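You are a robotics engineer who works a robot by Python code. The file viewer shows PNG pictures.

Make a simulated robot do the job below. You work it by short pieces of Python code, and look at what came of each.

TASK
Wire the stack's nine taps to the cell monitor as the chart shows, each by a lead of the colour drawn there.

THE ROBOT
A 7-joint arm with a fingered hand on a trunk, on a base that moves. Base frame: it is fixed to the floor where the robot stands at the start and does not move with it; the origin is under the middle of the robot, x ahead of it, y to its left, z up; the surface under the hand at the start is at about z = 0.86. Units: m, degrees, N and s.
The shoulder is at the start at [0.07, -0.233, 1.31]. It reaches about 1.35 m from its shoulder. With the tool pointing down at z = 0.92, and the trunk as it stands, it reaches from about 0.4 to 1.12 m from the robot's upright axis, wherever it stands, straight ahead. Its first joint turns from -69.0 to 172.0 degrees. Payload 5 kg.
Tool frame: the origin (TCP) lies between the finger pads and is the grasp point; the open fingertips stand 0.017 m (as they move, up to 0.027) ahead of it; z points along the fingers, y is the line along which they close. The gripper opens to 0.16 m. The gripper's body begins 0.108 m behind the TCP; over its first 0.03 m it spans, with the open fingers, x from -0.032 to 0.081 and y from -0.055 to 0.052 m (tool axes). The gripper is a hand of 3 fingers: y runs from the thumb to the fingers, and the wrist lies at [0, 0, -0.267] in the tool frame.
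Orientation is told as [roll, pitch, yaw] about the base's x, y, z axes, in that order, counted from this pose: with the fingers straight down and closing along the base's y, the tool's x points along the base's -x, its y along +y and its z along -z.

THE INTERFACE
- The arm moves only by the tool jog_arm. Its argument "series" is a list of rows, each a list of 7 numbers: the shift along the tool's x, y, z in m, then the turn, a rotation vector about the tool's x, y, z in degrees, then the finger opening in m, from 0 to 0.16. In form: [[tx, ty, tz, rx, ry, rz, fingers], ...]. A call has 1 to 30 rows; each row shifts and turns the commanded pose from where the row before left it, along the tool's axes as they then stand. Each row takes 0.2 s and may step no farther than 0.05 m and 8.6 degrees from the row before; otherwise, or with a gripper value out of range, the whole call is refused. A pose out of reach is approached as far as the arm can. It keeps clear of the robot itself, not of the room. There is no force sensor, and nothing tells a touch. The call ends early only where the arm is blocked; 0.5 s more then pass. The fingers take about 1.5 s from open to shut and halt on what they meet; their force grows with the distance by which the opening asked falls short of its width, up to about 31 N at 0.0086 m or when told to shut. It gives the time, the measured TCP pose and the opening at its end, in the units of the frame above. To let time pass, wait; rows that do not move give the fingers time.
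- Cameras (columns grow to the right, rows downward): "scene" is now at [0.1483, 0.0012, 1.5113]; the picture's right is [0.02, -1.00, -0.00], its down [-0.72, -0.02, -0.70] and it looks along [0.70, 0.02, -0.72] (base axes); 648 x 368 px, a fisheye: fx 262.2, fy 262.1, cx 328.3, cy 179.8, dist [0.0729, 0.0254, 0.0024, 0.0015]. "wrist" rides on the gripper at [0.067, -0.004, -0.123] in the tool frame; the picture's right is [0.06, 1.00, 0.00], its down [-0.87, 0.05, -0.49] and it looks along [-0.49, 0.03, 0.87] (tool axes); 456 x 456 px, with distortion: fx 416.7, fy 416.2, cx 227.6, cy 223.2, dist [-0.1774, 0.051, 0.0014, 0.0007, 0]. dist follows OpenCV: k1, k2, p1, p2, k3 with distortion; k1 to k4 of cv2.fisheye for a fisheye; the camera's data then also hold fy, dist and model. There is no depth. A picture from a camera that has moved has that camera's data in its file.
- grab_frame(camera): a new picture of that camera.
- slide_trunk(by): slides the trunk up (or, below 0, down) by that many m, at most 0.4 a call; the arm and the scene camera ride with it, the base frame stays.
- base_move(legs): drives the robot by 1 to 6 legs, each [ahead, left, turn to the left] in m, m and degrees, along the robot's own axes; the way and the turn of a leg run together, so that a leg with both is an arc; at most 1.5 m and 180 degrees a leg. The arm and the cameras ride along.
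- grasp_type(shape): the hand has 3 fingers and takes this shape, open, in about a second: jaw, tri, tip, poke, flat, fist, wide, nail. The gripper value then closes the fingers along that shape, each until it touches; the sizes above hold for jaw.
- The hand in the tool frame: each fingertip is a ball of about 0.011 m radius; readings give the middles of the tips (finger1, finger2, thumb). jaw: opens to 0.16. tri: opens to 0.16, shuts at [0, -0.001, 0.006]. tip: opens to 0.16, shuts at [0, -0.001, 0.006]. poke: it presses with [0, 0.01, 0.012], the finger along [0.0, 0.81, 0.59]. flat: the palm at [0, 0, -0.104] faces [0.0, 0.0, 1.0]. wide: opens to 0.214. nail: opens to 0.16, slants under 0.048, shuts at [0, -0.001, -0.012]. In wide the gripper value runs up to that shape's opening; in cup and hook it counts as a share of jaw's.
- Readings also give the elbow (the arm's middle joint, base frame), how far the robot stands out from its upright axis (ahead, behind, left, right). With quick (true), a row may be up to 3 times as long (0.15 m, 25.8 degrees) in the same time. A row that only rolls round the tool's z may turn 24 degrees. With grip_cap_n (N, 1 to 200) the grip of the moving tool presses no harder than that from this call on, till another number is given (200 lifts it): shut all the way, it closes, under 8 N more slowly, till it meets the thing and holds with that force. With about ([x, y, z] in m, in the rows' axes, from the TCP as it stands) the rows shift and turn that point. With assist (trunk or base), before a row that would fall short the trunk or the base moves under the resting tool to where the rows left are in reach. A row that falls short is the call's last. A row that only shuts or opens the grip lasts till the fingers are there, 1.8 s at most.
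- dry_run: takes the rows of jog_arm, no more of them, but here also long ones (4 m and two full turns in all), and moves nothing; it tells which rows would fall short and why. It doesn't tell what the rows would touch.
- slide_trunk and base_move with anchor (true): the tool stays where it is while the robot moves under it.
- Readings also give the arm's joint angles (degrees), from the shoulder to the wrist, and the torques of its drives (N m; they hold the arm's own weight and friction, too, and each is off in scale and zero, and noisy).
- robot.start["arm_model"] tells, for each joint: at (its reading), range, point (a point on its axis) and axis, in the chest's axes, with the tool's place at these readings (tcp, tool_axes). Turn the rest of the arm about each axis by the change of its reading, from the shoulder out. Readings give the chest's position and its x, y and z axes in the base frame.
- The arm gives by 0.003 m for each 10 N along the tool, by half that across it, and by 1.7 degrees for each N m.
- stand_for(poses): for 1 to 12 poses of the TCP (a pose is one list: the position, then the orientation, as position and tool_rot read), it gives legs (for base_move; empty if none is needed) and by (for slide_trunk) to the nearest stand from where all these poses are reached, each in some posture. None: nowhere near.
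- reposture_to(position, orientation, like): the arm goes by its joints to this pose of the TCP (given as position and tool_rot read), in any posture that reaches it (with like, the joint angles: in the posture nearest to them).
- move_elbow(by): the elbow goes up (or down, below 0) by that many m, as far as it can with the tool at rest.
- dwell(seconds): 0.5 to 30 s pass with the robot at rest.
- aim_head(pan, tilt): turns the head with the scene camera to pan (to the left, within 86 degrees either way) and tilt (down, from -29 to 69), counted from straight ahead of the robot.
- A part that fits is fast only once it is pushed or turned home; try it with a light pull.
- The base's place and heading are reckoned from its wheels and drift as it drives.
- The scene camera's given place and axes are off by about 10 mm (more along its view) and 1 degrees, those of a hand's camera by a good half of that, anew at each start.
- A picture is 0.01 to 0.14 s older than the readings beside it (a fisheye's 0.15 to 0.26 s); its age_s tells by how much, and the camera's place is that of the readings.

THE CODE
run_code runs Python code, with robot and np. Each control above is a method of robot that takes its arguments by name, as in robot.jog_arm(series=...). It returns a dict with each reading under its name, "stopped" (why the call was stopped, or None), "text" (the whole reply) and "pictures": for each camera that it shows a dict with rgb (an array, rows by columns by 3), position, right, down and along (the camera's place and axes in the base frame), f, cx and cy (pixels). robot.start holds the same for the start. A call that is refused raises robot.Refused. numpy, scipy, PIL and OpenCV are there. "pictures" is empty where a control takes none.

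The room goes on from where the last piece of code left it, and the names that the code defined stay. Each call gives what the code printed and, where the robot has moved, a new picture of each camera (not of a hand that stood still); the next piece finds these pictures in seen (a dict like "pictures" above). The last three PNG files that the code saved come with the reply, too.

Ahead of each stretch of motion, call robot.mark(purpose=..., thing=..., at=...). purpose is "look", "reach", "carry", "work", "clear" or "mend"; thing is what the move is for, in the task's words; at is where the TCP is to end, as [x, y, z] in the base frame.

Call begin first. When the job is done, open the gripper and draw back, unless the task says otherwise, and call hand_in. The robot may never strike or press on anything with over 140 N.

Request:
begin()

```text
The code runs in /workdir/runs/start0.
time: 0.0
position: [0.6416, 0.263, 1.1452]
tool_rot: [-0.1, 0.2, 0.1]
opening: 0.16
shape: jaw
fingertips: [[0.0146, 0.0897, 0.0066], [-0.0153, 0.0899, 0.0076], [0.0003, -0.0917, 0.0053]]
joint angles: [121.0, -4.1, -103.3, 93.3, -72.5, 29.8, 98.3]
joint torques: [49.36, 14.82, 10.88, -9.34, 0.93, -0.41, 0.3]
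elbow: [0.5519, -0.1558, 1.5895]
trunk travel left (down, up): [-0.7, 0.24]
robot x, y, heading: [0.0001, -0.0022, 0.1]
stands out: [0.699, 0.28, 0.365, 0.308]
chest position: [0.0043, -0.0003, 1.3092]
chest axes: [[1.0, 0.0, -0.0045], [0.0, 1.0, 0.0006], [0.0045, -0.0006, 1.0]]
head pan, tilt: [1.4, 45.5]
at 0 s; pictures: scene, wrist
```

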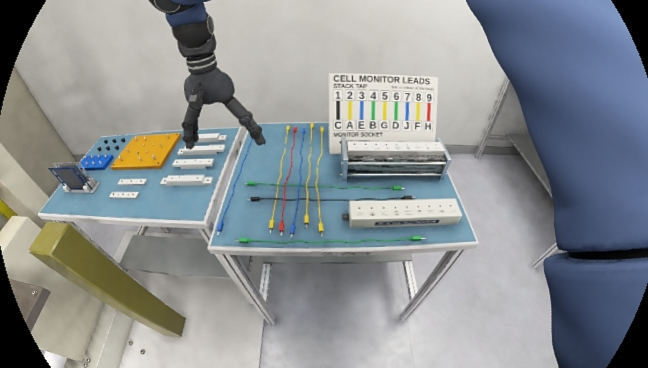

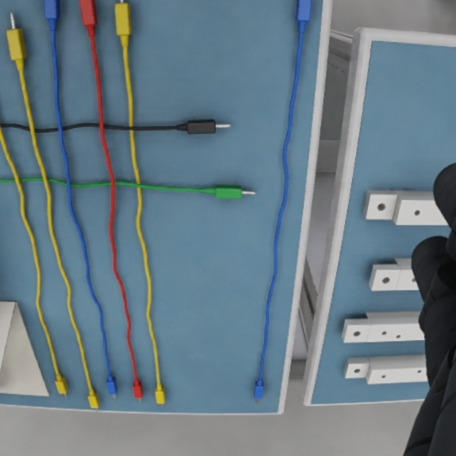

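```python
import cv2, json
from PIL import Image
print(robot.start.keys())
for k,v in robot.start.items():
    if k not in('pictures','text'): print(k,v)
for c,p in robot.start['pictures'].items():
    print(c,{k:(v if k!='rgb' else v.shape) for k,v in p.items()})
sc=robot.start['pictures']['scene']['rgb']
def save(img,name,box=None,s=4):
    if box is not None:
        x0,y0,x1,y1=box; img=img[y0:y1,x0:x1]
    Image.fromarray(cv2.resize(img,None,fx=s,fy=s,interpolation=cv2.INTER_CUBIC)).save(name)
save(sc,'a.png',(200,60,490,270),5)
save(sc,'b.png',(320,65,480,235),8)
save(robot.start['pictures']['wrist']['rgb'],'c.png',None,2)
```

```text
dict_keys(['stopped', 'text', 'time', 'position', 'tool_rot', 'opening', 'shape', 'fingertips', 'joint angles', 'joint torques', 'elbow', 'trunk travel left (down, up)', 'robot x, y, heading', 'stands out', 'chest position', 'chest axes', 'head pan, tilt', 'pictures', 'arm_model'])
stopped None
time 0.0
position [0.6416, 0.263, 1.1452]
tool_rot [-0.1, 0.2, 0.1]
opening 0.16
shape jaw
fingertips [[0.0146, 0.0897, 0.0066], [-0.0153, 0.0899, 0.0076], [0.0003, -0.0917, 0.0053]]
joint angles [121.0, -4.1, -103.3, 93.3, -72.5, 29.8, 98.3]
joint torques [49.36, 14.82, 10.88, -9.34, 0.93, -0.41, 0.3]
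elbow [0.5519, -0.1558, 1.5895]
trunk travel left (down, up) [-0.7, 0.24]
robot x, y, heading [0.0001, -0.0022, 0.1]
stands out [0.699, 0.28, 0.365, 0.308]
chest position [0.0043, -0.0003, 1.3092]
chest axes [[1.0, 0.0, -0.0045], [0.0, 1.0, 0.0006], [0.0045, -0.0006, 1.0]]
head pan, tilt [1.4, 45.5]
arm_model {'at': [120.98, -4.05, -103.34, 93.29, -72.46, 29.75, 98.33], 'range': [[-66.0, 170.0], [-23.0, 147.0], [-147.0, 147.0], [2.0, 144.0], [-84.0, 84.0], [-115.0, 115.0], [-172.0, 172.0]], 'point': [[0.0641, -0.1444, 0.0009], [0.0641, -0.2324, 0.001], [0.2078, -0.2204, 0.0881], [0.5453, -0.1559, 0.2827], [0.5826, 0.2581, 0.1901], [0.6295, 0.2648, 0.1087], [0.6299, 0.2647, 0.0537]], 'axis': [[0.0, -1.0, 0.0006], [0.5186, -0.0006, -0.855], [0.8529, 0.071, 0.5172], [-0.5185, 0.2307, 0.8234], [0.855, 0.1266, 0.503], [-0.145, 0.9894, -0.0026], [0.008, -0.0014, -1.0]], 'slides': [False, False, False, False, False, False, False], 'tcp': [0.6316, 0.2644, -0.158], 'tool_axes': [[-1.0, -0.0002, -0.008], [-0.0002, 1.0, -0.0014], [0.008, -0.0014, -1.0]]}
scene {'position': array([1.4830e-01, 1.2000e-03, 1.5113e+00]), 'right': array([ 2.380e-02, -9.997e-01, -8.000e-04]), 'down': array([-0.7167, -0.0165, -0.6971]), 'along': array([ 0.6969,  0.0171, -0.7169]), 'f': 262.2, 'cx': 328.3, 'cy': 179.8, 'fy': 262.1, 'dist': array([0.0729, 0.0254, 0.0024, 0.0015]), 'model': 'fisheye', 'age_s': 0.236, 'rgb': (368, 648, 3)}
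wrist {'position': array([0.5758, 0.2582, 1.268 ]), 'right': array([-6.27e-02,  9.98e-01,  6.00e-04]), 'down': array([0.8695, 0.0544, 0.4908]), 'along': array([ 0.4898,  0.0313, -0.8712]), 'f': 416.7, 'cx': 227.6, 'cy': 223.2, 'fy': 416.2, 'dist': array([-0.1774,  0.051 ,  0.0014,  0.0007,  0.    ]), 'model': 'radial', 'age_s': 0.034, 'rgb': (456, 456, 3)}
at 0 s; pictures: a.png, b.png, c.png
```

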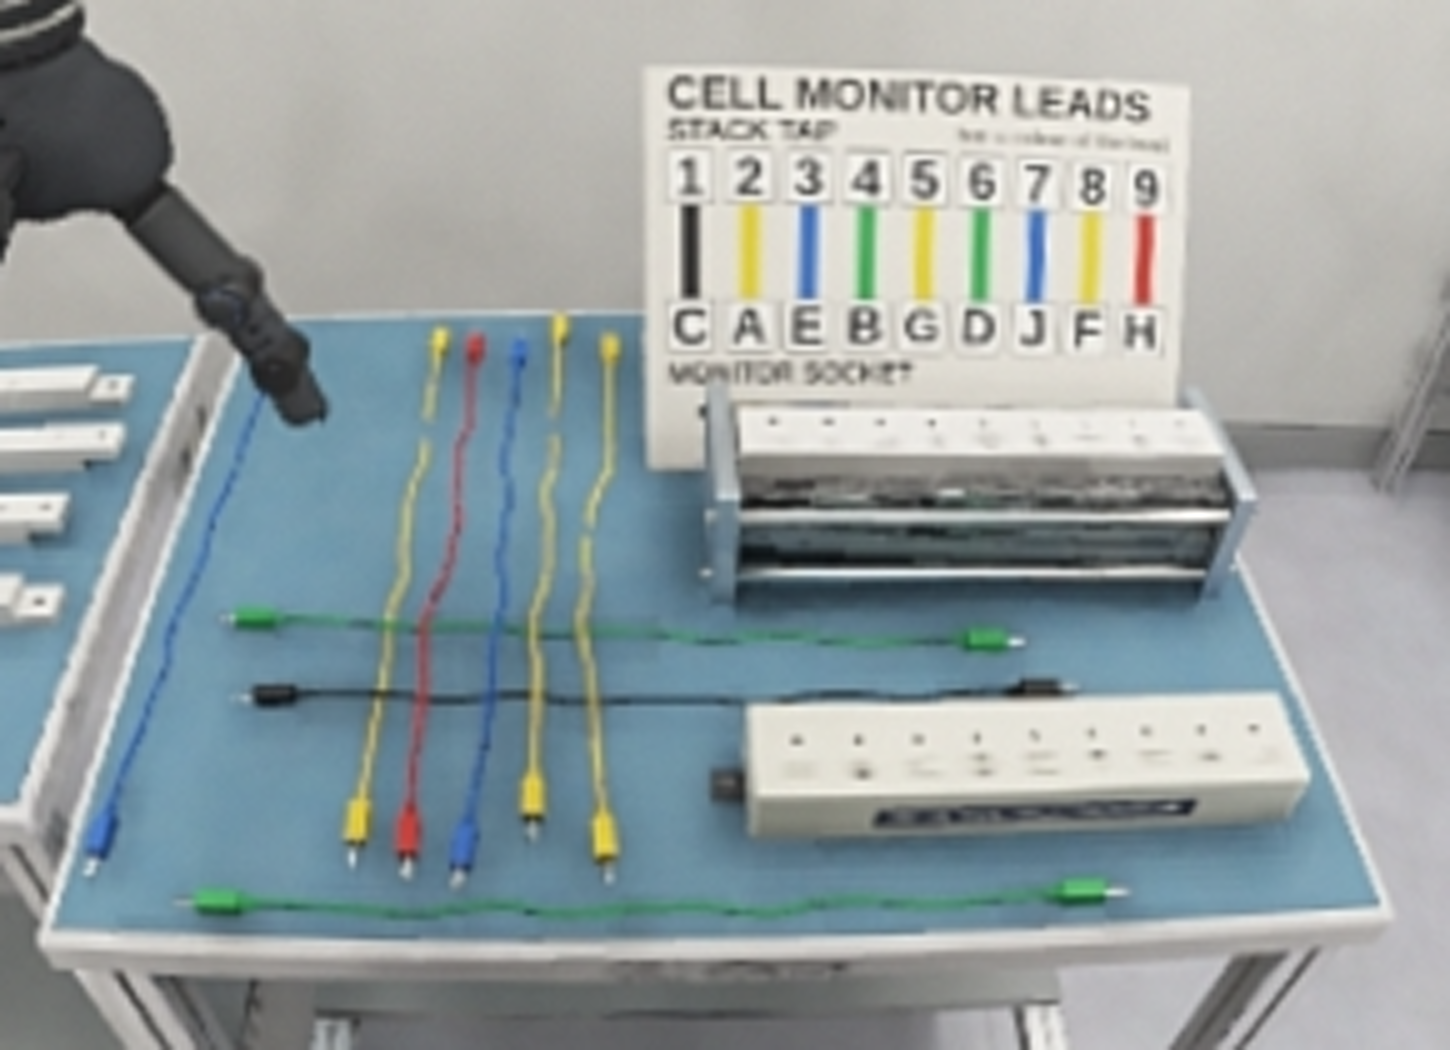

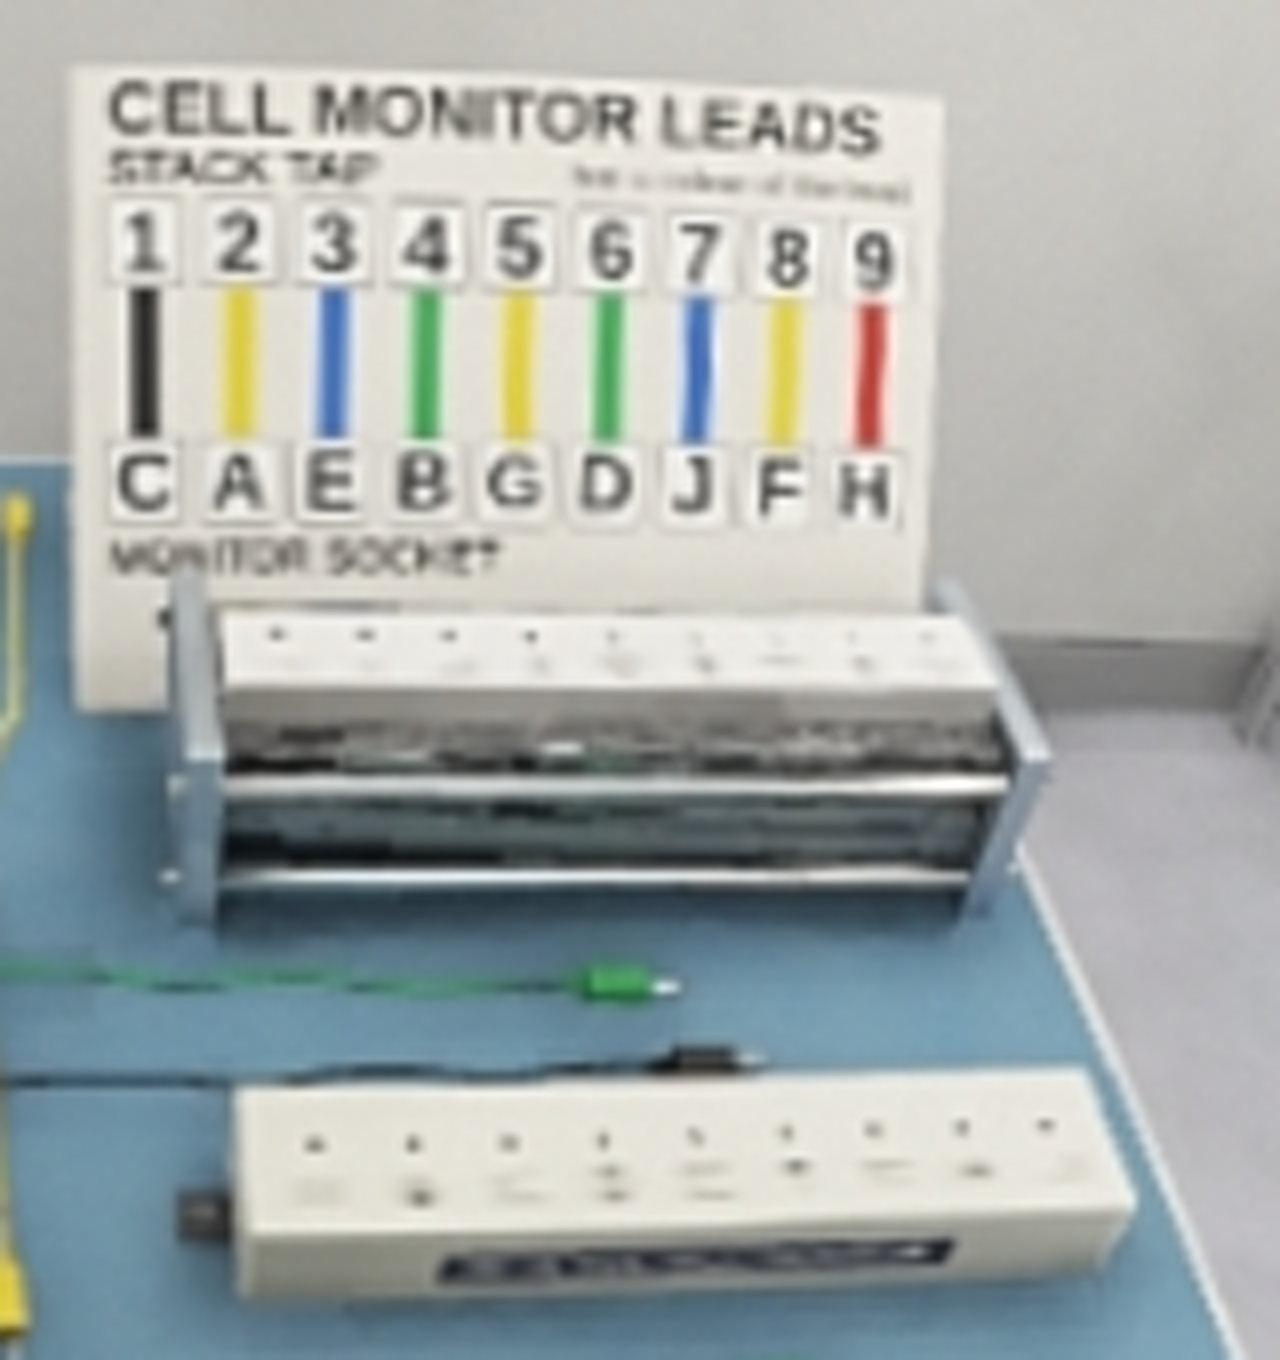

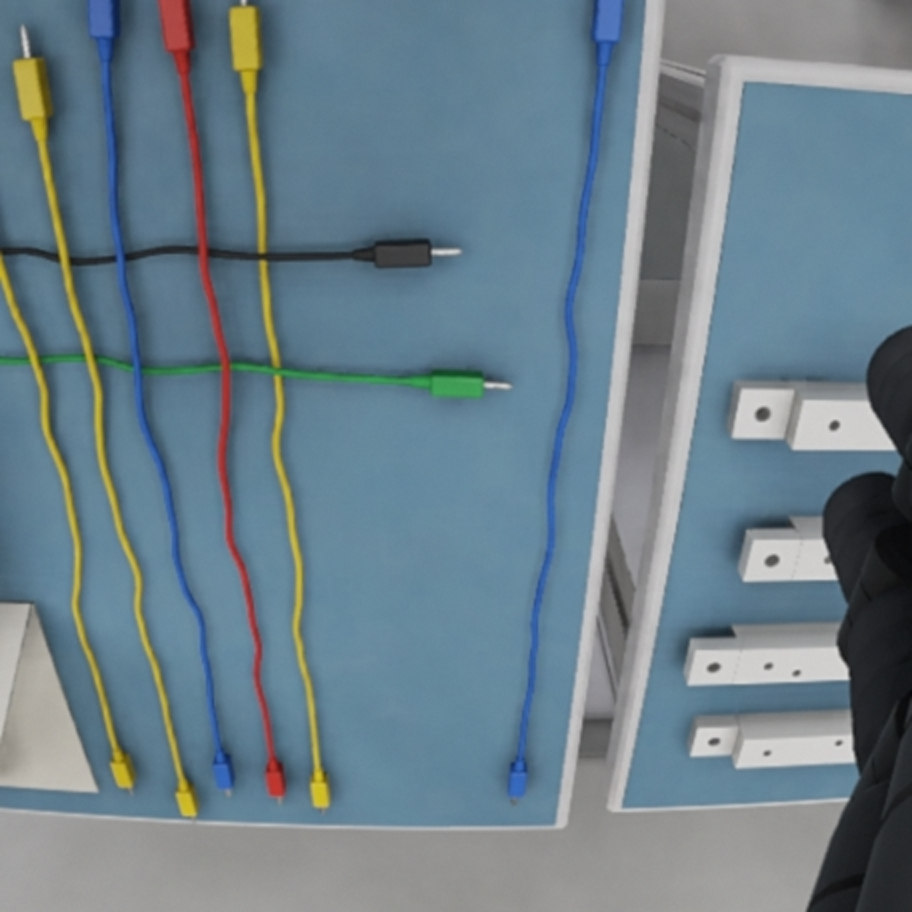

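```python
from scipy.spatial.transform import Rotation as Rot
np.set_printoptions(precision=4,suppress=True,linewidth=160)
def Kof(p): return np.array([[p['f'],0,p['cx']],[0,p['fy'],p['cy']],[0,0,1.]])
def Rcam(p):
    M=np.array([p['right'],p['down'],p['along']]).T
    u,s,vt=np.linalg.svd(M); return u@vt
def undist(p,uv):
    uv=np.array(uv,float).reshape(-1,1,2)
    if p['model']=='fisheye': n=cv2.fisheye.undistortPoints(uv,Kof(p),np.array(p['dist'],float))
    else: n=cv2.undistortPointsIter(uv,Kof(p),np.array(p['dist'],float),None,None,(3,50,1e-9))
    n=n.reshape(-1,2); return np.c_[n,np.ones(len(n))]
def rays(p,uv):
    d=undist(p,uv)@Rcam(p).T; return d/np.linalg.norm(d,axis=1)[:,None]
def onz(p,uv,z):
    d=rays(p,uv); o=np.array(p['position']); t=(z-o[2])/d[:,2]; return o+d*t[:,None]
def proj(p,X):
    X=np.array(X,float).reshape(-1,3); c=(X-np.array(p['position']))@Rcam(p)
    if p['model']=='fisheye': uv,_=cv2.fisheye.projectPoints(c.reshape(-1,1,3),np.zeros(3),np.zeros(3),Kof(p),np.array(p['dist'],float))
    else: uv,_=cv2.projectPoints(c,np.zeros(3),np.zeros(3),Kof(p),np.array(p['dist'],float))
    return uv.reshape(-1,2)
def tri(obs):
    A=np.zeros((3,3));b=np.zeros(3)
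    for p,uv in obs:
        d=rays(p,uv)[0];M=np.eye(3)-np.outer(d,d);A+=M;b+=M@np.array(p['position'])
    X=np.linalg.solve(A,b); return X,[np.round(proj(p,X)[0]-np.array(uv),1) for p,uv in obs]
S0=robot.start['pictures']['scene'];W0=robot.start['pictures']['wrist']
def s5(x,y): return (200+(x+.5)/5-.5,60+(y+.5)/5-.5)
def w2(x,y): return ((x+.5)/2-.5,(y+.5)/2-.5)
pairs={'blackL':(s5(275,695),w2(402,253)),'greenL':(s5(256,618),w2(456,384)),'y2near':(s5(533,795),w2(32,88)),'y1near':(s5(357,820),w2(245,37)),'y1far':(s5(440,340),w2(320,793)),'redfar':(s5(476,347),w2(275,781)),'bluefar':(s5(519,350),w2(223,774)),'y2far':(s5(560,326),w2(186,801)),'y3far':(s5(610,346),w2(122,773))}
for k,(a,b) in pairs.items(): print(k,tri([(S0,a),(W0,b)]),onz(S0,a,.866),onz(W0,b,.866))
print('plug black',onz(W0,[w2(358,254),w2(374,254),w2(431,253),w2(461,252),w2(402,240),w2(402,267)],.866))
def s8(x,y): return (320+(x+.5)/8-.5,65+(y+.5)/8-.5)
print('mon bottom',onz(S0,[s8(243,1300),s8(1100,1262)],.86))
for z in(.89,.9,.91,.92): print(z,onz(S0,[s8(243,1238),s8(1133,1203),s8(238,1088),s8(1088,1070),s8(315,1144),s8(1046,1126)],z))
print('stack bottom',onz(S0,[s8(200,935),s8(975,915)],.86))
for z in(.94,.96,.98): print(z,onz(S0,[s8(205,755),s8(1035,760),s8(277,633),s8(927,638)],z))
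print('table',onz(S0,[s5(45,935),s5(1390,915),s5(235,320)],.86), onz(W0,[w2(565,826)],.86))
def ortho(p,z,x0,x1,y0,y1,res=0.001):
    xs=np.arange(x1,x0,-res);ys=np.arange(y1,y0,-res)
    X,Y=np.meshgrid(xs,ys,indexing='ij');P=np.c_[X.ravel(),Y.ravel(),np.full(X.size,z)]
    uv=proj(p,P).astype(np.float32)
    c=(P-np.array(p['position']))@Rcam(p)
    if p['model']!='fisheye': uv[(c[:,2]<=0)|(np.hypot(c[:,0],c[:,1])>1.0*c[:,2])]=-10
    uv=uv.reshape(X.shape+(2,))
    return cv2.remap(p['rgb'],uv[...,0],uv[...,1],cv2.INTER_CUBIC)
Image.fromarray(ortho(S0,.865,.45,1.25,-.55,.45,.0008)).save('a.png')
Image.fromarray(ortho(W0,.865,.45,1.25,-.55,.45,.0008)).save('b.png')
```

```text
blackL (array([0.6848, 0.2467, 0.874 ]), [array([ 2.3, -1.7]), array([ 7.6, -5.9])]) [[0.6841 0.256  0.866 ]] [[0.6935 0.2392 0.866 ]]
greenL (array([0.7532, 0.2763, 0.8738]), [array([ 1.9, -1.6]), array([ 6.3, -5.4])]) [[0.753 0.285 0.866]] [[0.7634 0.2704 0.866 ]]
y2near (array([0.6103, 0.0725, 0.8783]), [array([ 2.1, -2.3]), array([ 7. , -7.1])]) [[0.6105 0.0795 0.866 ]] [[0.618  0.0587 0.866 ]]
y1near (array([0.5877, 0.1743, 0.8774]), [array([ 2.6, -2. ]), array([ 8.7, -7. ])]) [[0.5881 0.1844 0.866 ]] [[0.5944 0.1638 0.866 ]]
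y1far (array([1.0677, 0.1948, 0.8882]), [array([ 0.3, -1.6]), array([ 1.2, -4.9])]) [[1.0881 0.201  0.866 ]] [[1.1085 0.1889 0.866 ]]
redfar (array([1.0597, 0.1631, 0.8865]), [array([ 0.3, -1.6]), array([ 1.2, -4.9])]) [[1.0773 0.1681 0.866 ]] [[1.0975 0.1553 0.866 ]]
bluefar (array([1.0561, 0.1263, 0.8864]), [array([ 0.3, -1.7]), array([ 1.3, -5. ])]) [[1.073  0.1303 0.866 ]] [[1.0938 0.116  0.866 ]]
y2far (array([1.0911, 0.0948, 0.8868]), [array([ 0.2, -1.5]), array([ 1. , -4.6])]) [[1.1101 0.0978 0.866 ]] [[1.131  0.0826 0.866 ]]
y3far (array([1.0659, 0.0507, 0.8849]), [array([ 0.2, -1.8]), array([ 1.4, -5.3])]) [[1.0799 0.0526 0.866 ]] [[1.1032 0.0359 0.866 ]]
plug black [[0.6952 0.2174 0.866 ]
 [0.6948 0.2254 0.866 ]
 [0.6927 0.2535 0.866 ]
 [0.6913 0.2683 0.866 ]
 [0.6869 0.239  0.866 ]
 [0.7007 0.2395 0.866 ]]
mon bottom [[ 0.5869 -0.0522  0.86  ]
 [ 0.6023 -0.397   0.86  ]]
0.89 [[ 0.5938 -0.0505  0.89  ]
 [ 0.6091 -0.4016  0.89  ]
 [ 0.6646 -0.0507  0.89  ]
 [ 0.6772 -0.4033  0.89  ]
 [ 0.6377 -0.079   0.89  ]
 [ 0.6478 -0.3754  0.89  ]]
0.9 [[ 0.5866 -0.0497  0.9   ]
 [ 0.6016 -0.3951  0.9   ]
 [ 0.6563 -0.0499  0.9   ]
 [ 0.6686 -0.3968  0.9   ]
 [ 0.6298 -0.0777  0.9   ]
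 [ 0.6398 -0.3693  0.9   ]]
0.91 [[ 0.5794 -0.0489  0.91  ]
 [ 0.5942 -0.3886  0.91  ]
 [ 0.648  -0.0491  0.91  ]
 [ 0.6601 -0.3903  0.91  ]
 [ 0.6219 -0.0765  0.91  ]
 [ 0.6317 -0.3632  0.91  ]]
0.92 [[ 0.5723 -0.048   0.92  ]
 [ 0.5868 -0.3821  0.92  ]
 [ 0.6397 -0.0482  0.92  ]
 [ 0.6516 -0.3838  0.92  ]
 [ 0.614  -0.0752  0.92  ]
 [ 0.6237 -0.3572  0.92  ]]
stack bottom [[ 0.7748 -0.0395  0.86  ]
 [ 0.7953 -0.3959  0.86  ]]
0.94 [[ 0.8011 -0.0386  0.94  ]
 [ 0.812  -0.4043  0.94  ]
 [ 0.8841 -0.0725  0.94  ]
 [ 0.896  -0.3772  0.94  ]]
0.96 [[ 0.7782 -0.0372  0.96  ]
 [ 0.7888 -0.3901  0.96  ]
 [ 0.8583 -0.0699  0.96  ]
 [ 0.8698 -0.364   0.96  ]]
0.98 [[ 0.7554 -0.0358  0.98  ]
 [ 0.7656 -0.3759  0.98  ]
 [ 0.8326 -0.0673  0.98  ]
 [ 0.8437 -0.3507  0.98  ]]
table [[ 0.4991  0.3624  0.86  ]
 [ 0.5249 -0.4446  0.86  ]
 [ 1.1329  0.4005  0.86  ]] [[1.146  0.3815 0.86  ]]
at 0 s; pictures: a.png, b.png
```

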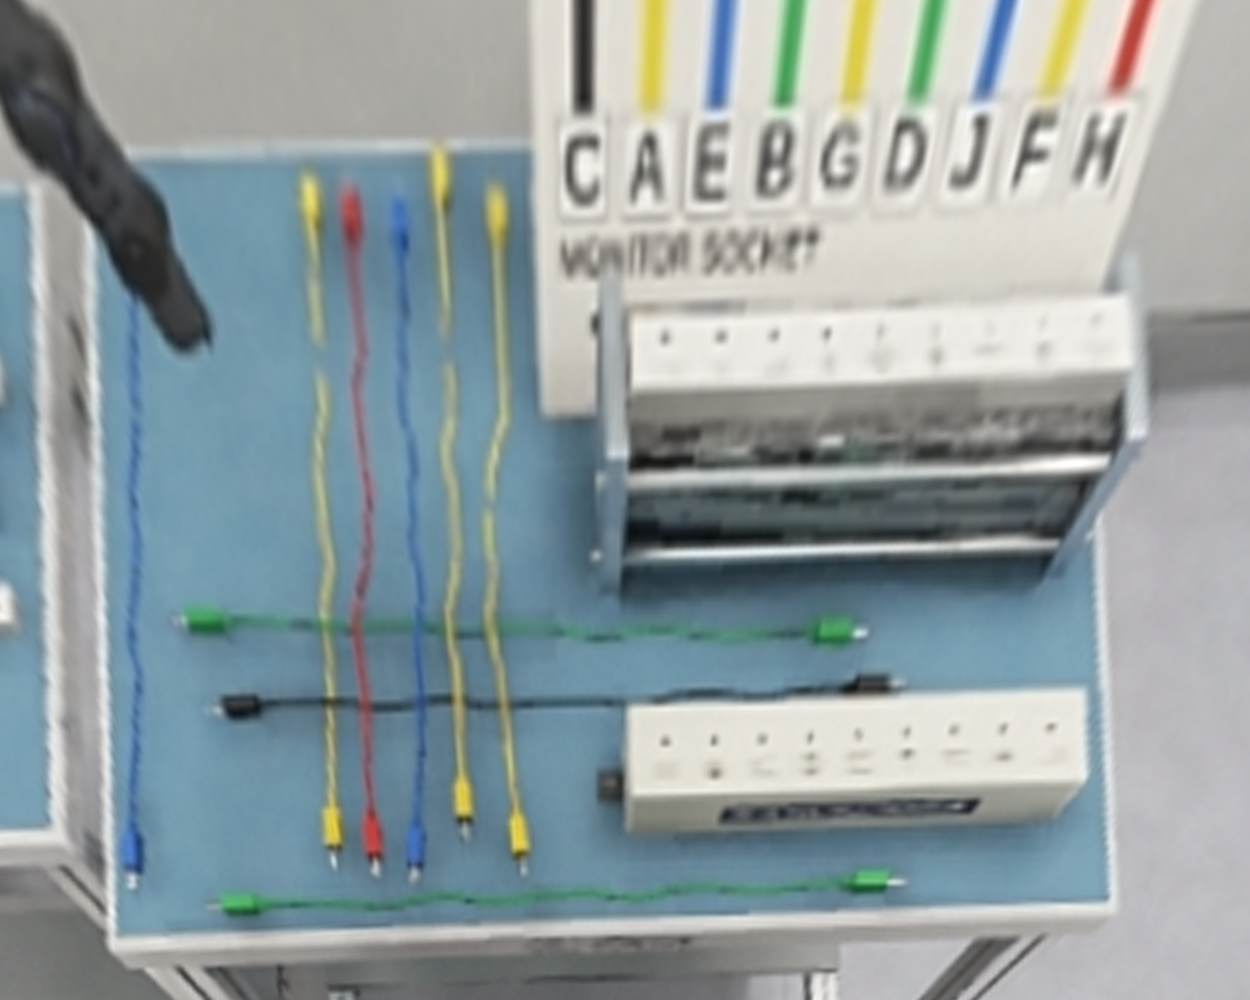

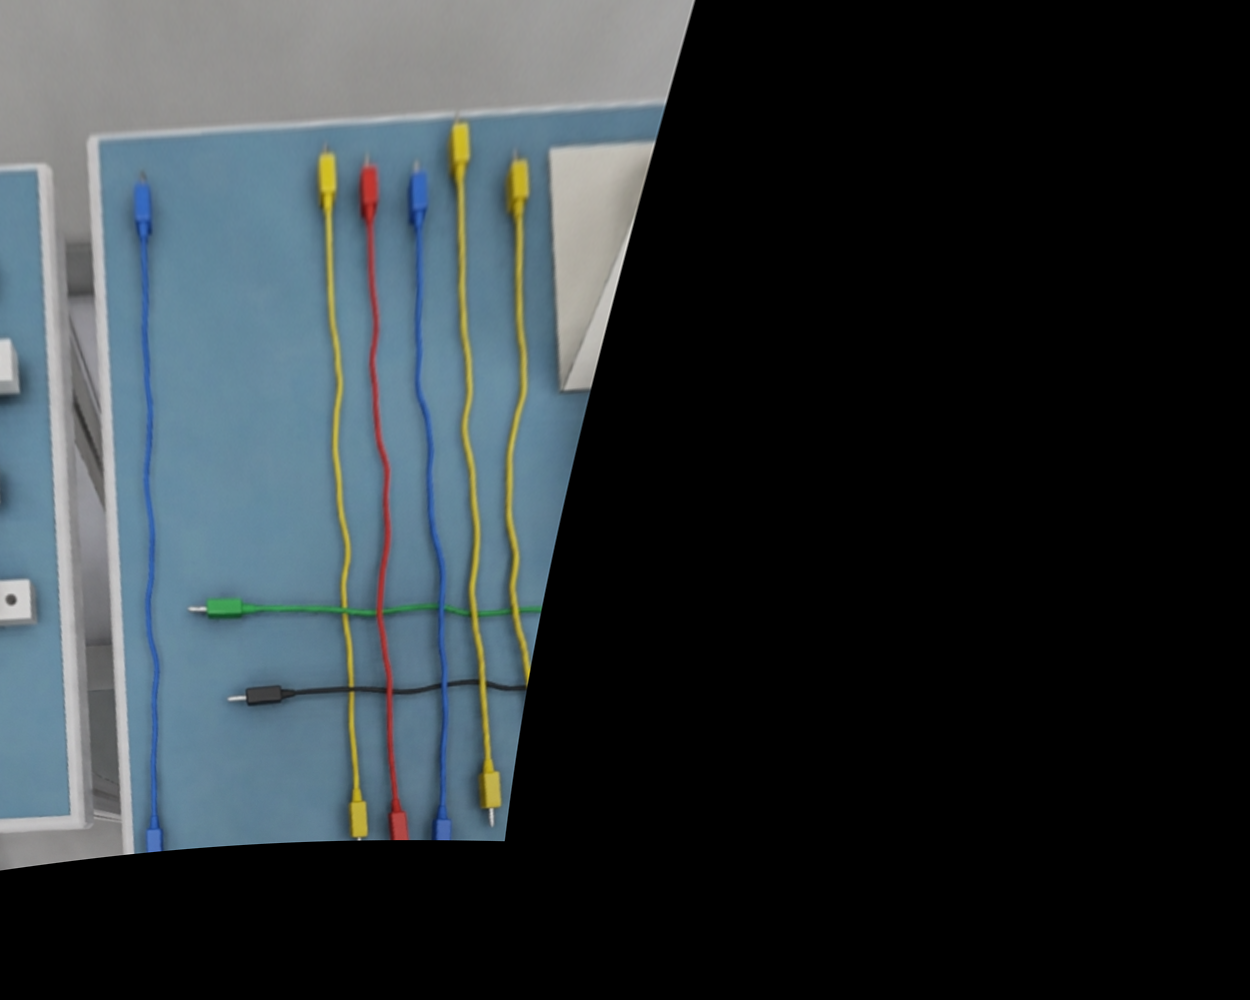

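```python
import pickle,time
from scipy.spatial.transform import Slerp
from scipy.optimize import least_squares
R0=np.diag([-1.,1,-1])
def rpy2R(r): return Rot.from_euler('xyz',r,degrees=True).as_matrix()@R0
def R2rpy(R): return Rot.from_matrix(R@R0.T).as_euler('xyz',degrees=True)
def rv(v): return Rot.from_rotvec(np.radians(v)).as_matrix()
class St: pass
st=St(); st.p=np.array(robot.start['position']); st.R=rpy2R(robot.start['tool_rot']); st.g=0.16; st.last=robot.start
LOG=[dict(tag='start',W=W0,S=S0,p=st.p.copy(),R=st.R.copy(),r=robot.start)]
def mkrows(poses,p=None,R=None):
    p=st.p if p is None else p; R=st.R if R is None else R; rows=[]
    for (p1,R1,g) in poses:
        t=R.T@(p1-p); w=np.degrees(Rot.from_matrix(R.T@R1).as_rotvec())
        rows.append([float(x) for x in list(t)+list(w)+[g]]); p,R=p1,R1
    return rows
def path(wps,v=0.04,w=7.0,blend=0.05,ease=True,p=None,R=None,g=None):
    """wps: list of (p,R,g). Smooth path through the waypoints with rounded corners."""
    p=st.p if p is None else p; R=st.R if R is None else R; g=st.g if g is None else g
    P=[np.array(p,float)];Q=[R];G=[g]
    for a,b,c in wps:
        P.append(P[-1] if a is None else np.array(a,float));Q.append(Q[-1] if b is None else b);G.append(G[-1] if c is None else c)
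    d=[max(np.linalg.norm(P[i+1]-P[i])/v,np.degrees(Rot.from_matrix(Q[i].T@Q[i+1]).magnitude())/w,1e-3) for i in range(len(P)-1)]
    T=np.r_[0,np.cumsum(d)]
    ts=np.linspace(0,T[-1],1500)
    PP=np.stack([np.interp(ts,T,np.array(P)[:,k]) for k in range(3)],1);GG=np.interp(ts,T,G)
    qq=Slerp(T,Rot.from_matrix(np.array(Q)))(ts).as_quat()
    for i in range(1,len(qq)):
        if qq[i]@qq[i-1]<0: qq[i]=-qq[i]
    if len(P)>2 and blend>0:
        h=int(min(blend/v,0.45*min(d[0],d[-1])*2)/T[-1]*1500/1.0); h=min(h,700)
        if h>0:
            def sm(A):
                B=np.r_[2*A[0]-A[h:0:-1],A,2*A[-1]-A[-2:-h-2:-1]]
                return np.stack([np.convolve(B[:,k],np.ones(2*h+1)/(2*h+1),'valid') for k in range(A.shape[1])],1)
            PP=sm(PP);qq=sm(qq)
    n=int(np.ceil(T[-1]+(1.0 if ease else 0)-1e-6)); n=max(n,1)
    wt=np.ones(n)
    if ease and n>=3: wt[0]=wt[-1]=0.5
    u=np.cumsum(wt)/wt.sum(); out=[]
    for x in u:
        i=int(round(x*1499)); out.append((PP[i],Rot.from_quat(qq[i]).as_matrix(),float(GG[i])))
    out[-1]=(P[-1],Q[-1],G[-1]); return out
def brief(r):
    print('t',r['time'],'pos',r['position'],'rot',r['tool_rot'],'open',r['opening'],'stop',r['stopped'],'q',r['joint angles'])
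def rec(r,tag):
    st.last=r
    pics=r.get('pictures') or {}
    LOG.append(dict(tag=tag,W=pics.get('wrist'),S=pics.get('scene'),p=np.array(r['position']),R=rpy2R(r['tool_rot']),r=r,pc=st.p.copy(),Rc=st.R.copy()))
def run(poses,tag='',**kw):
    for i in range(0,len(poses),30):
        ch=poses[i:i+30]
        r=robot.jog_arm(series=mkrows(ch),**kw)
        st.p,st.R,st.g=ch[-1][0].copy(),ch[-1][1].copy(),ch[-1][2]
        rec(r,tag)
        if r['stopped']:
            print('STOPPED',r['text']); st.p=np.array(r['position']); st.R=rpy2R(r['tool_rot']); break
    brief(r); print('  idx',len(LOG)-1,'err mm',(np.array(r['position'])-st.p)*1000,'deg',np.degrees(Rot.from_matrix(rpy2R(r['tool_rot'])@st.R.T).as_rotvec()))
    return r
def dry(poses):
    k=max(1,int(np.ceil(len(poses)/30))); ps=poses[::-1][::k][::-1]
    r=robot.dry_run(series=mkrows(ps)); print(r['text']); return r
def snap(tag,cams=('wrist',)):
    pics={}
    for c in cams:
        r=robot.grab_frame(camera=c); pics[c]=r['pictures'][c]
    rr=dict(st.last); rr.update({k:v for k,v in r.items() if k!='pictures'}); rr['pictures']=pics
    rec(rr,tag); return len(LOG)-1
AM=robot.start['arm_model']
def fk(q,chest=None):
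    R=np.eye(3);t=np.zeros(3);pts=[]
    for i in range(7):
        a=np.array(AM['axis'][i]);a=a/np.linalg.norm(a);c=np.array(AM['point'][i]);pts.append(R@c+t)
        Ri=rv(a*(q[i]-AM['at'][i])); t=R@(c-Ri@c)+t; R=R@Ri
    C=np.array(st.last['chest axes']).T; o=np.array(st.last['chest position']) if chest is None else np.array(chest)
    return o+C@(R@np.array(AM['tcp'])+t), C@R@np.array(AM['tool_axes']).T, [o+C@x for x in pts]
print(fk(AM['at'])[:2])
ps=path([((0.62,-0.02,1.12),rpy2R([0,0,0]),None)])
r=dry(ps); print(r.keys())
r=robot.grab_frame(camera='wrist'); print(r['text'],r.keys())
```

```text
(array([0.6352, 0.2642, 1.1485]), array([[-1.    , -0.0002,  0.0035],
       [-0.0002,  1.    , -0.0008],
       [-0.0035, -0.0008, -1.    ]]))
every row is in reach
fingertips at the last pose, as now bent (base frame): [[0.604, 0.071, 1.114], [0.634, 0.071, 1.114], [0.619, -0.111, 1.116]]
dict_keys(['stopped', 'text', 'every row is in reach', 'fingertips at the last pose, as now bent (base frame)', 'pictures'])
taken dict_keys(['stopped', 'text', 'taken', 'pictures'])
at 0 s; pictures: scene, wrist
```

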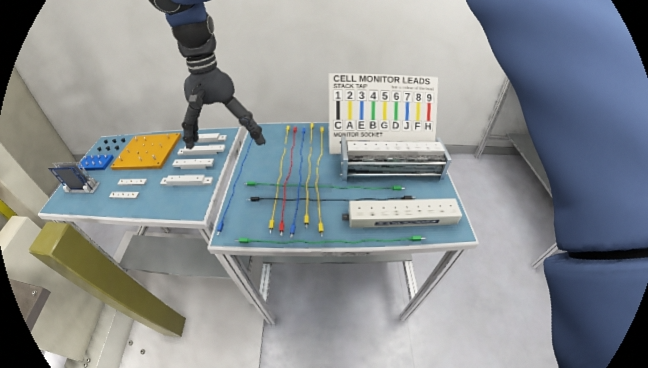

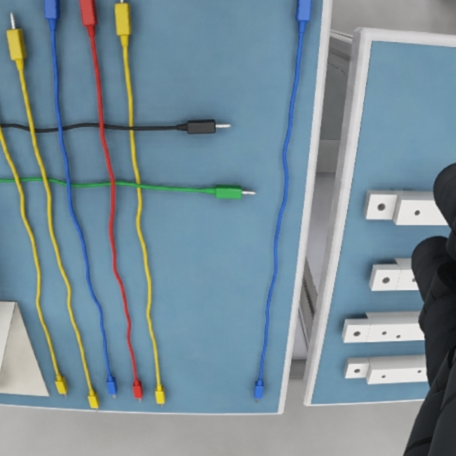

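```python
robot.mark(purpose="look",thing="the stack's taps and the monitor's sockets",at=[0.63,-0.23,1.08])
r=run(path([((0.60,0.03,1.13),rpy2R([0,0,-15]),None)]),'look1')
r=run(path([((0.63,-0.23,1.08),rpy2R([0,0,0]),None)]),'look2')
for i,n in((1,'a.png'),(2,'b.png')): save(LOG[i]['W']['rgb'][::-1,::-1],n,None,3)
```

```text
t 1.9 pos [0.6011, 0.0312, 1.1287] rot [0.1, 0.0, -14.9] open 0.1601 stop None q [123.2, 19.0, -106.4, 118.9, -70.3, 24.6, 114.7]
  idx 1 err mm [ 1.1  1.2 -1.3] deg [ 0.0966 -0.0258  0.1   ]
t 4.7 pos [0.6289, -0.2317, 1.08] rot [-0.1, -0.2, -0.3] open 0.1601 stop None q [125.9, 43.4, -119.4, 124.5, -73.1, 18.5, 77.3]
  idx 2 err mm [-1.1 -1.7  0. ] deg [-0.1005 -0.1997 -0.3002]
Traceback (most recent call last):
  File "code4", line 5, in <module>
    for i,n in((1,'a.png'),(2,'b.png')): save(LOG[i]['W']['rgb'][::-1,::-1],n,None,3)
                                              ~~~~~~~~~~~^^^^^^^
TypeError: 'NoneType' object is not subscriptable
at 5 s; pictures: scene, wrist
```

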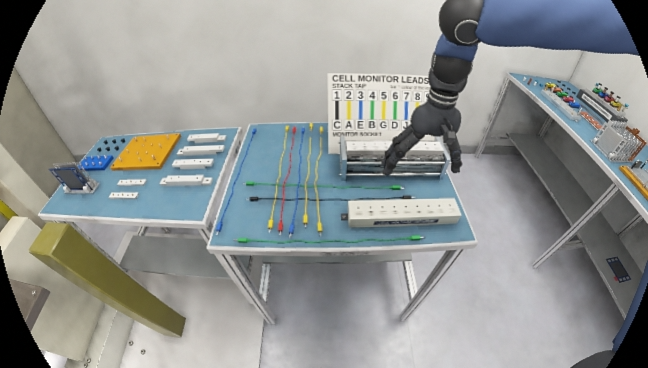

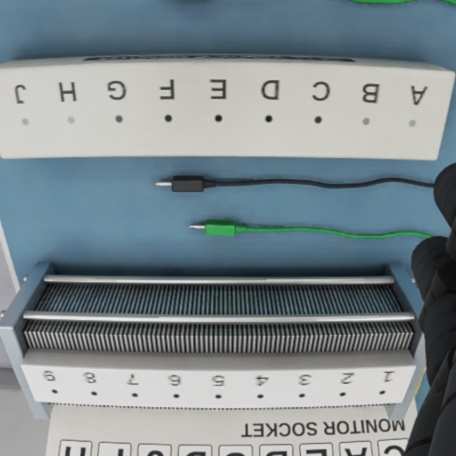

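```python
print(r['text'])
print(seen.keys())
def snap(tag=None,cams=('wrist','scene')):
    for c in cams:
        LOG[-1]['W' if c=='wrist' else 'S']=robot.grab_frame(camera=c)['pictures'][c]
    return len(LOG)-1
_run=run
def run(poses,tag='',pic=True,**kw):
    r=_run(poses,tag,**kw)
    if pic: snap()
    return r
snap()
W=LOG[2]['W'];print({k:v for k,v in W.items() if k!='rgb'})
save(W['rgb'][::-1,::-1].copy(),'a.png',None,3)
save(LOG[2]['S']['rgb'],'b.png',(200,40,490,270),4)
```

```text
time: 4.7
position: [0.6289, -0.2317, 1.08]
tool_rot: [-0.1, -0.2, -0.3]
opening: 0.1601
shape: jaw
fingertips: [[0.015, 0.0897, 0.0061], [-0.0152, 0.0902, 0.0056], [0.0003, -0.0917, 0.0053]]
joint angles: [125.9, 43.4, -119.4, 124.5, -73.1, 18.5, 77.3]
joint torques: [39.94, -7.83, 9.05, -8.84, 1.18, -0.36, 0.24]
elbow: [0.4259, -0.5944, 1.5445]
joints allow a turn about the tool's z of: [90.0, -250.0]
trunk travel left (down, up): [-0.7, 0.24]
robot x, y, heading: [0.0001, -0.0022, 0.1]
stands out: [0.683, 0.28, 0.28, 0.696]
chest position: [0.0044, -0.0055, 1.3084]
chest axes: [[1.0, -0.0001, -0.0039], [0.0001, 1.0, 0.0041], [0.0039, -0.0041, 1.0]]
head pan, tilt: [1.4, 45.5]
dict_keys(['scene', 'wrist'])
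{'position': array([ 0.5632, -0.2345,  1.2024]), 'right': array([-0.0585,  0.9983, -0.0019]), 'down': array([0.8676, 0.0518, 0.4946]), 'along': array([ 0.4939,  0.0272, -0.8691]), 'f': 416.7, 'cx': 227.6, 'cy': 223.2, 'fy': 416.2, 'dist': array([-0.1774,  0.051 ,  0.0014,  0.0007,  0.    ]), 'model': 'radial', 'age_s': 0.019}
at 5 s; pictures: a.png, b.png
```

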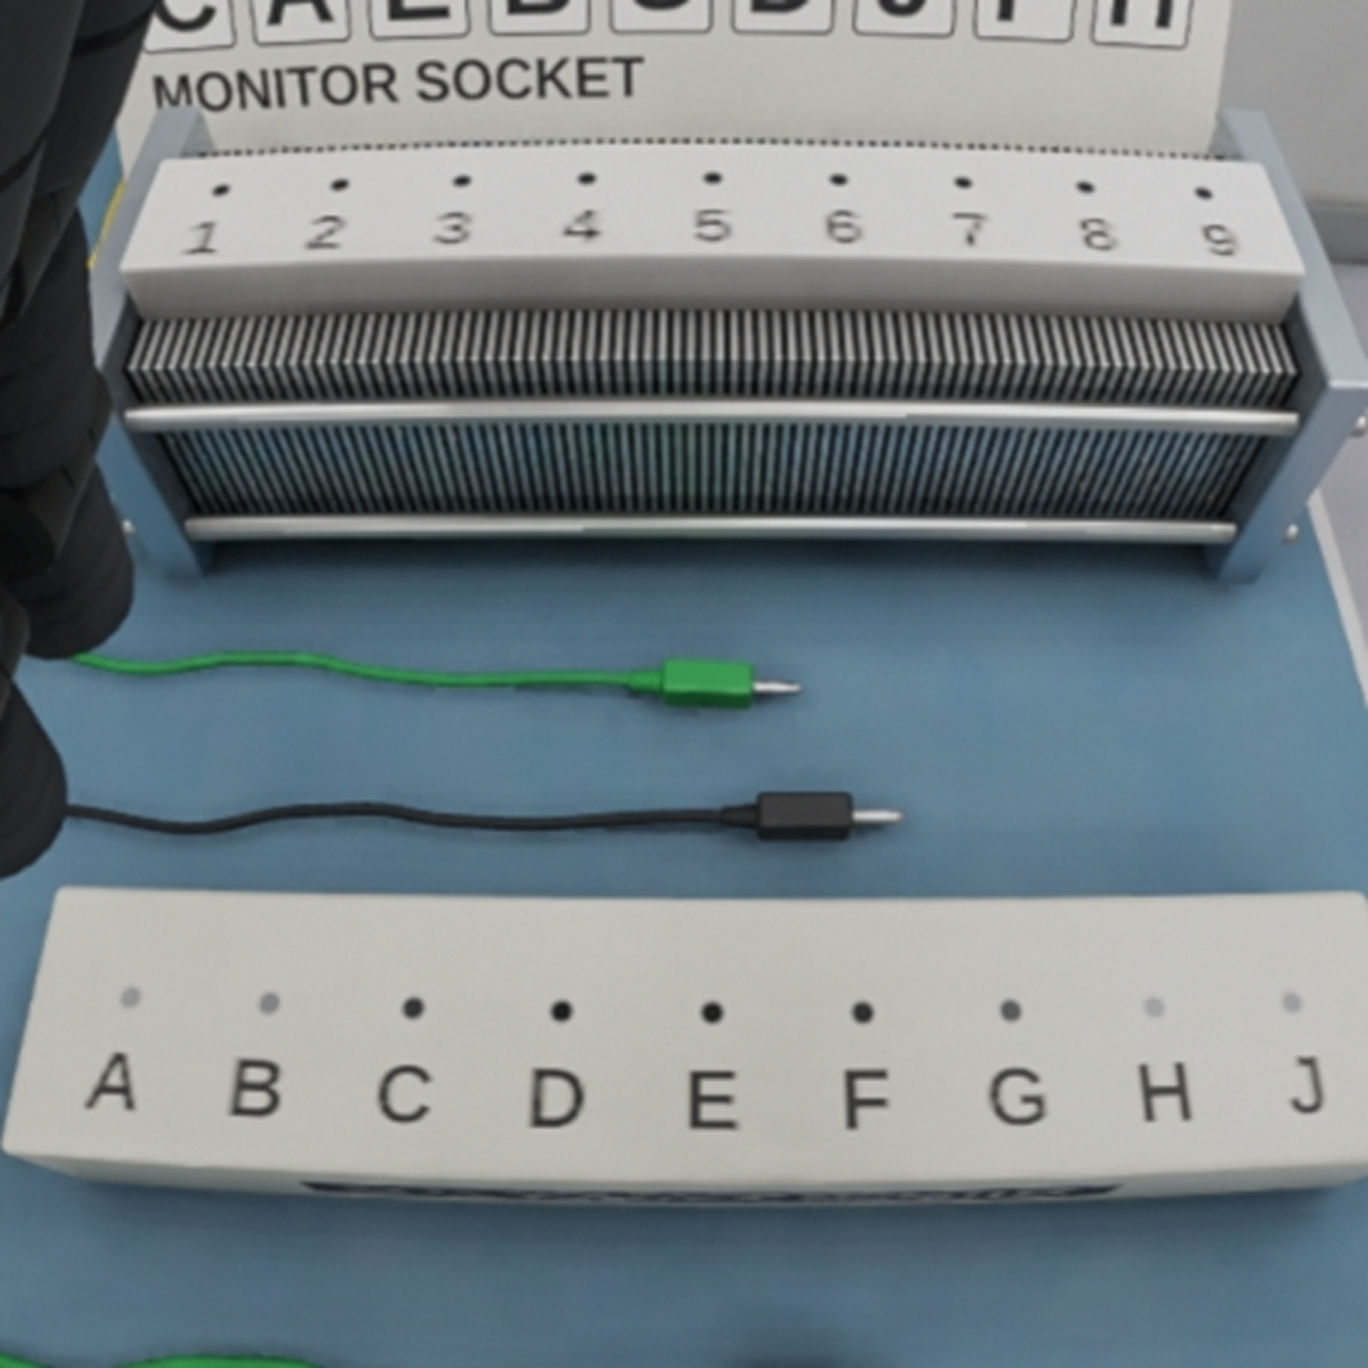

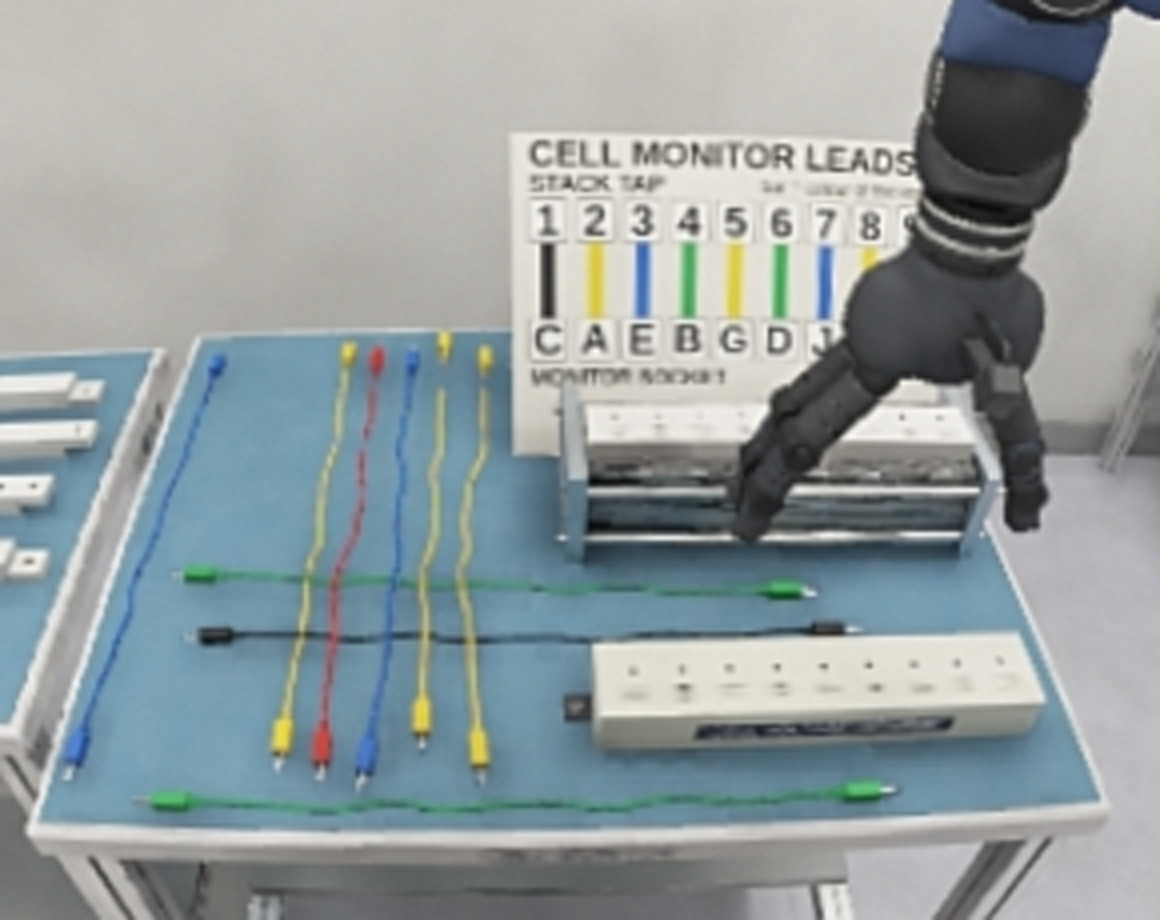

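```python
def blob(img,uv,r=6):
    g=img.astype(float).mean(2);x,y=uv
    for it in range(3):
        x0,y0=int(round(x)),int(round(y))
        sub=g[max(y0-r,0):y0+r+1,max(x0-r,0):x0+r+1];yy,xx=np.mgrid[max(y0-r,0):y0+r+1,max(x0-r,0):x0+r+1]
        yy=yy[:sub.shape[0],:sub.shape[1]];xx=xx[:sub.shape[0],:sub.shape[1]]
        bg=np.percentile(sub,70);d=bg-sub;m=d.max();w=np.clip((d-0.25*m)/(0.5*m),0,1)*(np.hypot(xx-x,yy-y)<=r+.5)
        x,y=(w*xx).sum()/w.sum(),(w*yy).sum()/w.sum()
    return np.array([x,y]),w.sum(),m
def f3(x,y): return (455-((x+.5)/3-.5),455-((y+.5)/3-.5))
mon=[(130,997),(269,1003),(413,1008),(561,1011),(712,1013),(862,1012),(1010,1010),(1154,1007),(1291,1002)]
stk=[(221,190),(340,184),(462,181),(587,179),(712,178),(838,180),(963,183),(1085,187),(1203,193)]
W=LOG[2]['W']
OBS=[]  # (log idx, name, uv)
for n,q in zip('ABCDEFGHJ',mon):
    b=blob(W['rgb'],f3(*q));OBS.append((2,n,b[0]));print(n,b,onz(W,b[0],.90))
for n,q in zip('123456789',stk):
    b=blob(W['rgb'],f3(*q),5);OBS.append((2,n,b[0]));print(n,b,onz(W,b[0],.96))
print('black',onz(W,[f3(722,816),f3(758,816),f3(852,816),f3(902,816),f3(805,793),f3(805,839)],.866))
print('green',onz(W,[f3(632,682),f3(664,684),f3(752,686),f3(802,688),f3(708,660),f3(708,708)],.866))
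print('mon top',onz(W,[f3(60,887),f3(712,900),f3(1362,893),f3(712,1180),f3(5,1150)],.90))
print('cam in scene',proj(LOG[2]['S'],W['position']))
robot.mark(purpose="reach",thing="the first lead's plug",at=[0.70,-0.26,0.872])
r=robot.grasp_type(shape='tip');rec(r,'tip');print(r['text']);snap()
save(LOG[-1]['S']['rgb'],'b.png',(340,40,500,200),6)
```

```text
A (array([411.8918, 122.9204]), np.float64(33.900000000000006), np.float64(40.0)) [[ 0.6384 -0.0897  0.9   ]]
B (array([365.6875, 121.0164]), np.float64(36.09763313609468), np.float64(56.333333333333314)) [[ 0.6404 -0.1265  0.9   ]]
C (array([317.6801, 119.427 ]), np.float64(35.00486618004866), np.float64(137.0)) [[ 0.6422 -0.1634  0.9   ]]
D (array([268.2582, 118.3587]), np.float64(33.83583021223471), np.float64(160.20000000000002)) [[ 0.6441 -0.2003  0.9   ]]
E (array([218.0403, 117.8992]), np.float64(34.74678111587983), np.float64(155.33333333333334)) [[ 0.6461 -0.2373  0.9   ]]
F (array([167.8761, 117.9228]), np.float64(35.47156398104266), np.float64(140.66666666666669)) [[ 0.648  -0.2744  0.9   ]]
G (array([118.5675, 118.5447]), np.float64(35.247588424437296), np.float64(103.66666666666666)) [[ 0.6499 -0.3116  0.9   ]]
H (array([ 70.737 , 119.6949]), np.float64(34.382978723404264), np.float64(31.333333333333314)) [[ 0.6519 -0.3489  0.9   ]]
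J (array([ 24.8547, 121.3164]), np.float64(32.627737226277375), np.float64(36.53333333333336)) [[ 0.6539 -0.3863  0.9   ]]
1 (array([381.768 , 392.0348]), np.float64(11.856107660455487), np.float64(161.0)) [[ 0.8731 -0.073   0.96  ]]
2 (array([342.2311, 393.8384]), np.float64(13.731404958677686), np.float64(161.33333333333334)) [[ 0.8755 -0.1108  0.96  ]]
3 (array([301.4296, 395.1559]), np.float64(13.003092783505156), np.float64(161.66666666666666)) [[ 0.8779 -0.1489  0.96  ]]
4 (array([259.8456, 395.9112]), np.float64(14.1359918200409), np.float64(163.0)) [[ 0.8803 -0.187   0.96  ]]
5 (array([217.8649, 396.1227]), np.float64(13.831288343558281), np.float64(163.0)) [[ 0.8827 -0.2252  0.96  ]]
6 (array([175.8639, 395.5619]), np.float64(14.037634408602148), np.float64(155.0)) [[ 0.8849 -0.2636  0.96  ]]
7 (array([134.39  , 394.5726]), np.float64(13.142241379310345), np.float64(154.66666666666666)) [[ 0.8874 -0.302   0.96  ]]
8 (array([ 93.653 , 393.0326]), np.float64(13.1545842217484), np.float64(156.33333333333331)) [[ 0.8898 -0.3407  0.96  ]]
9 (array([ 54.2742, 391.0002]), np.float64(12.755458515283845), np.float64(152.66666666666666)) [[ 0.8922 -0.3793  0.96  ]]
black [[ 0.7146 -0.2377  0.866 ]
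 [ 0.7152 -0.2483  0.866 ]
 [ 0.7167 -0.2761  0.866 ]
 [ 0.7175 -0.291   0.866 ]
 [ 0.7235 -0.2621  0.866 ]
 [ 0.7086 -0.2623  0.866 ]]
green [[ 0.7586 -0.2077  0.866 ]
 [ 0.7584 -0.2177  0.866 ]
 [ 0.7594 -0.2451  0.866 ]
 [ 0.7596 -0.2607  0.866 ]
 [ 0.768  -0.231   0.866 ]
 [ 0.7507 -0.2318  0.866 ]]
mon top [[ 0.6663 -0.062   0.9   ]
 [ 0.6755 -0.2359  0.9   ]
 [ 0.6847 -0.4118  0.9   ]
 [ 0.6055 -0.2394  0.9   ]
 [ 0.5966 -0.0662  0.9   ]]
cam in scene [[446.2315 140.8421]]
time: 5.6
position: [0.629, -0.2318, 1.0797]
tool_rot: [-0.1, -0.2, -0.3]
opening: 0.1601
shape: tip
fingertips: [[0.015, 0.0897, 0.0061], [-0.0152, 0.0902, 0.0056], [0.0003, -0.0917, 0.0053]]
joint angles: [125.9, 43.5, -119.4, 124.5, -73.1, 18.5, 77.3]
joint torques: [40.34, -8.87, 8.72, -5.94, 0.84, 0.07, 0.08]
elbow: [0.4318, -0.594, 1.5453]
trunk travel left (down, up): [-0.7, 0.24]
robot x, y, heading: [0.0001, -0.0022, 0.1]
stands out: [0.684, 0.28, 0.28, 0.697]
chest position: [0.0044, -0.0056, 1.3084]
chest axes: [[1.0, 0.0, -0.0039], [0.0, 1.0, 0.0041], [0.0039, -0.0041, 1.0]]
head pan, tilt: [1.4, 45.5]
at 6 s; pictures: scene, wrist, b.png
```

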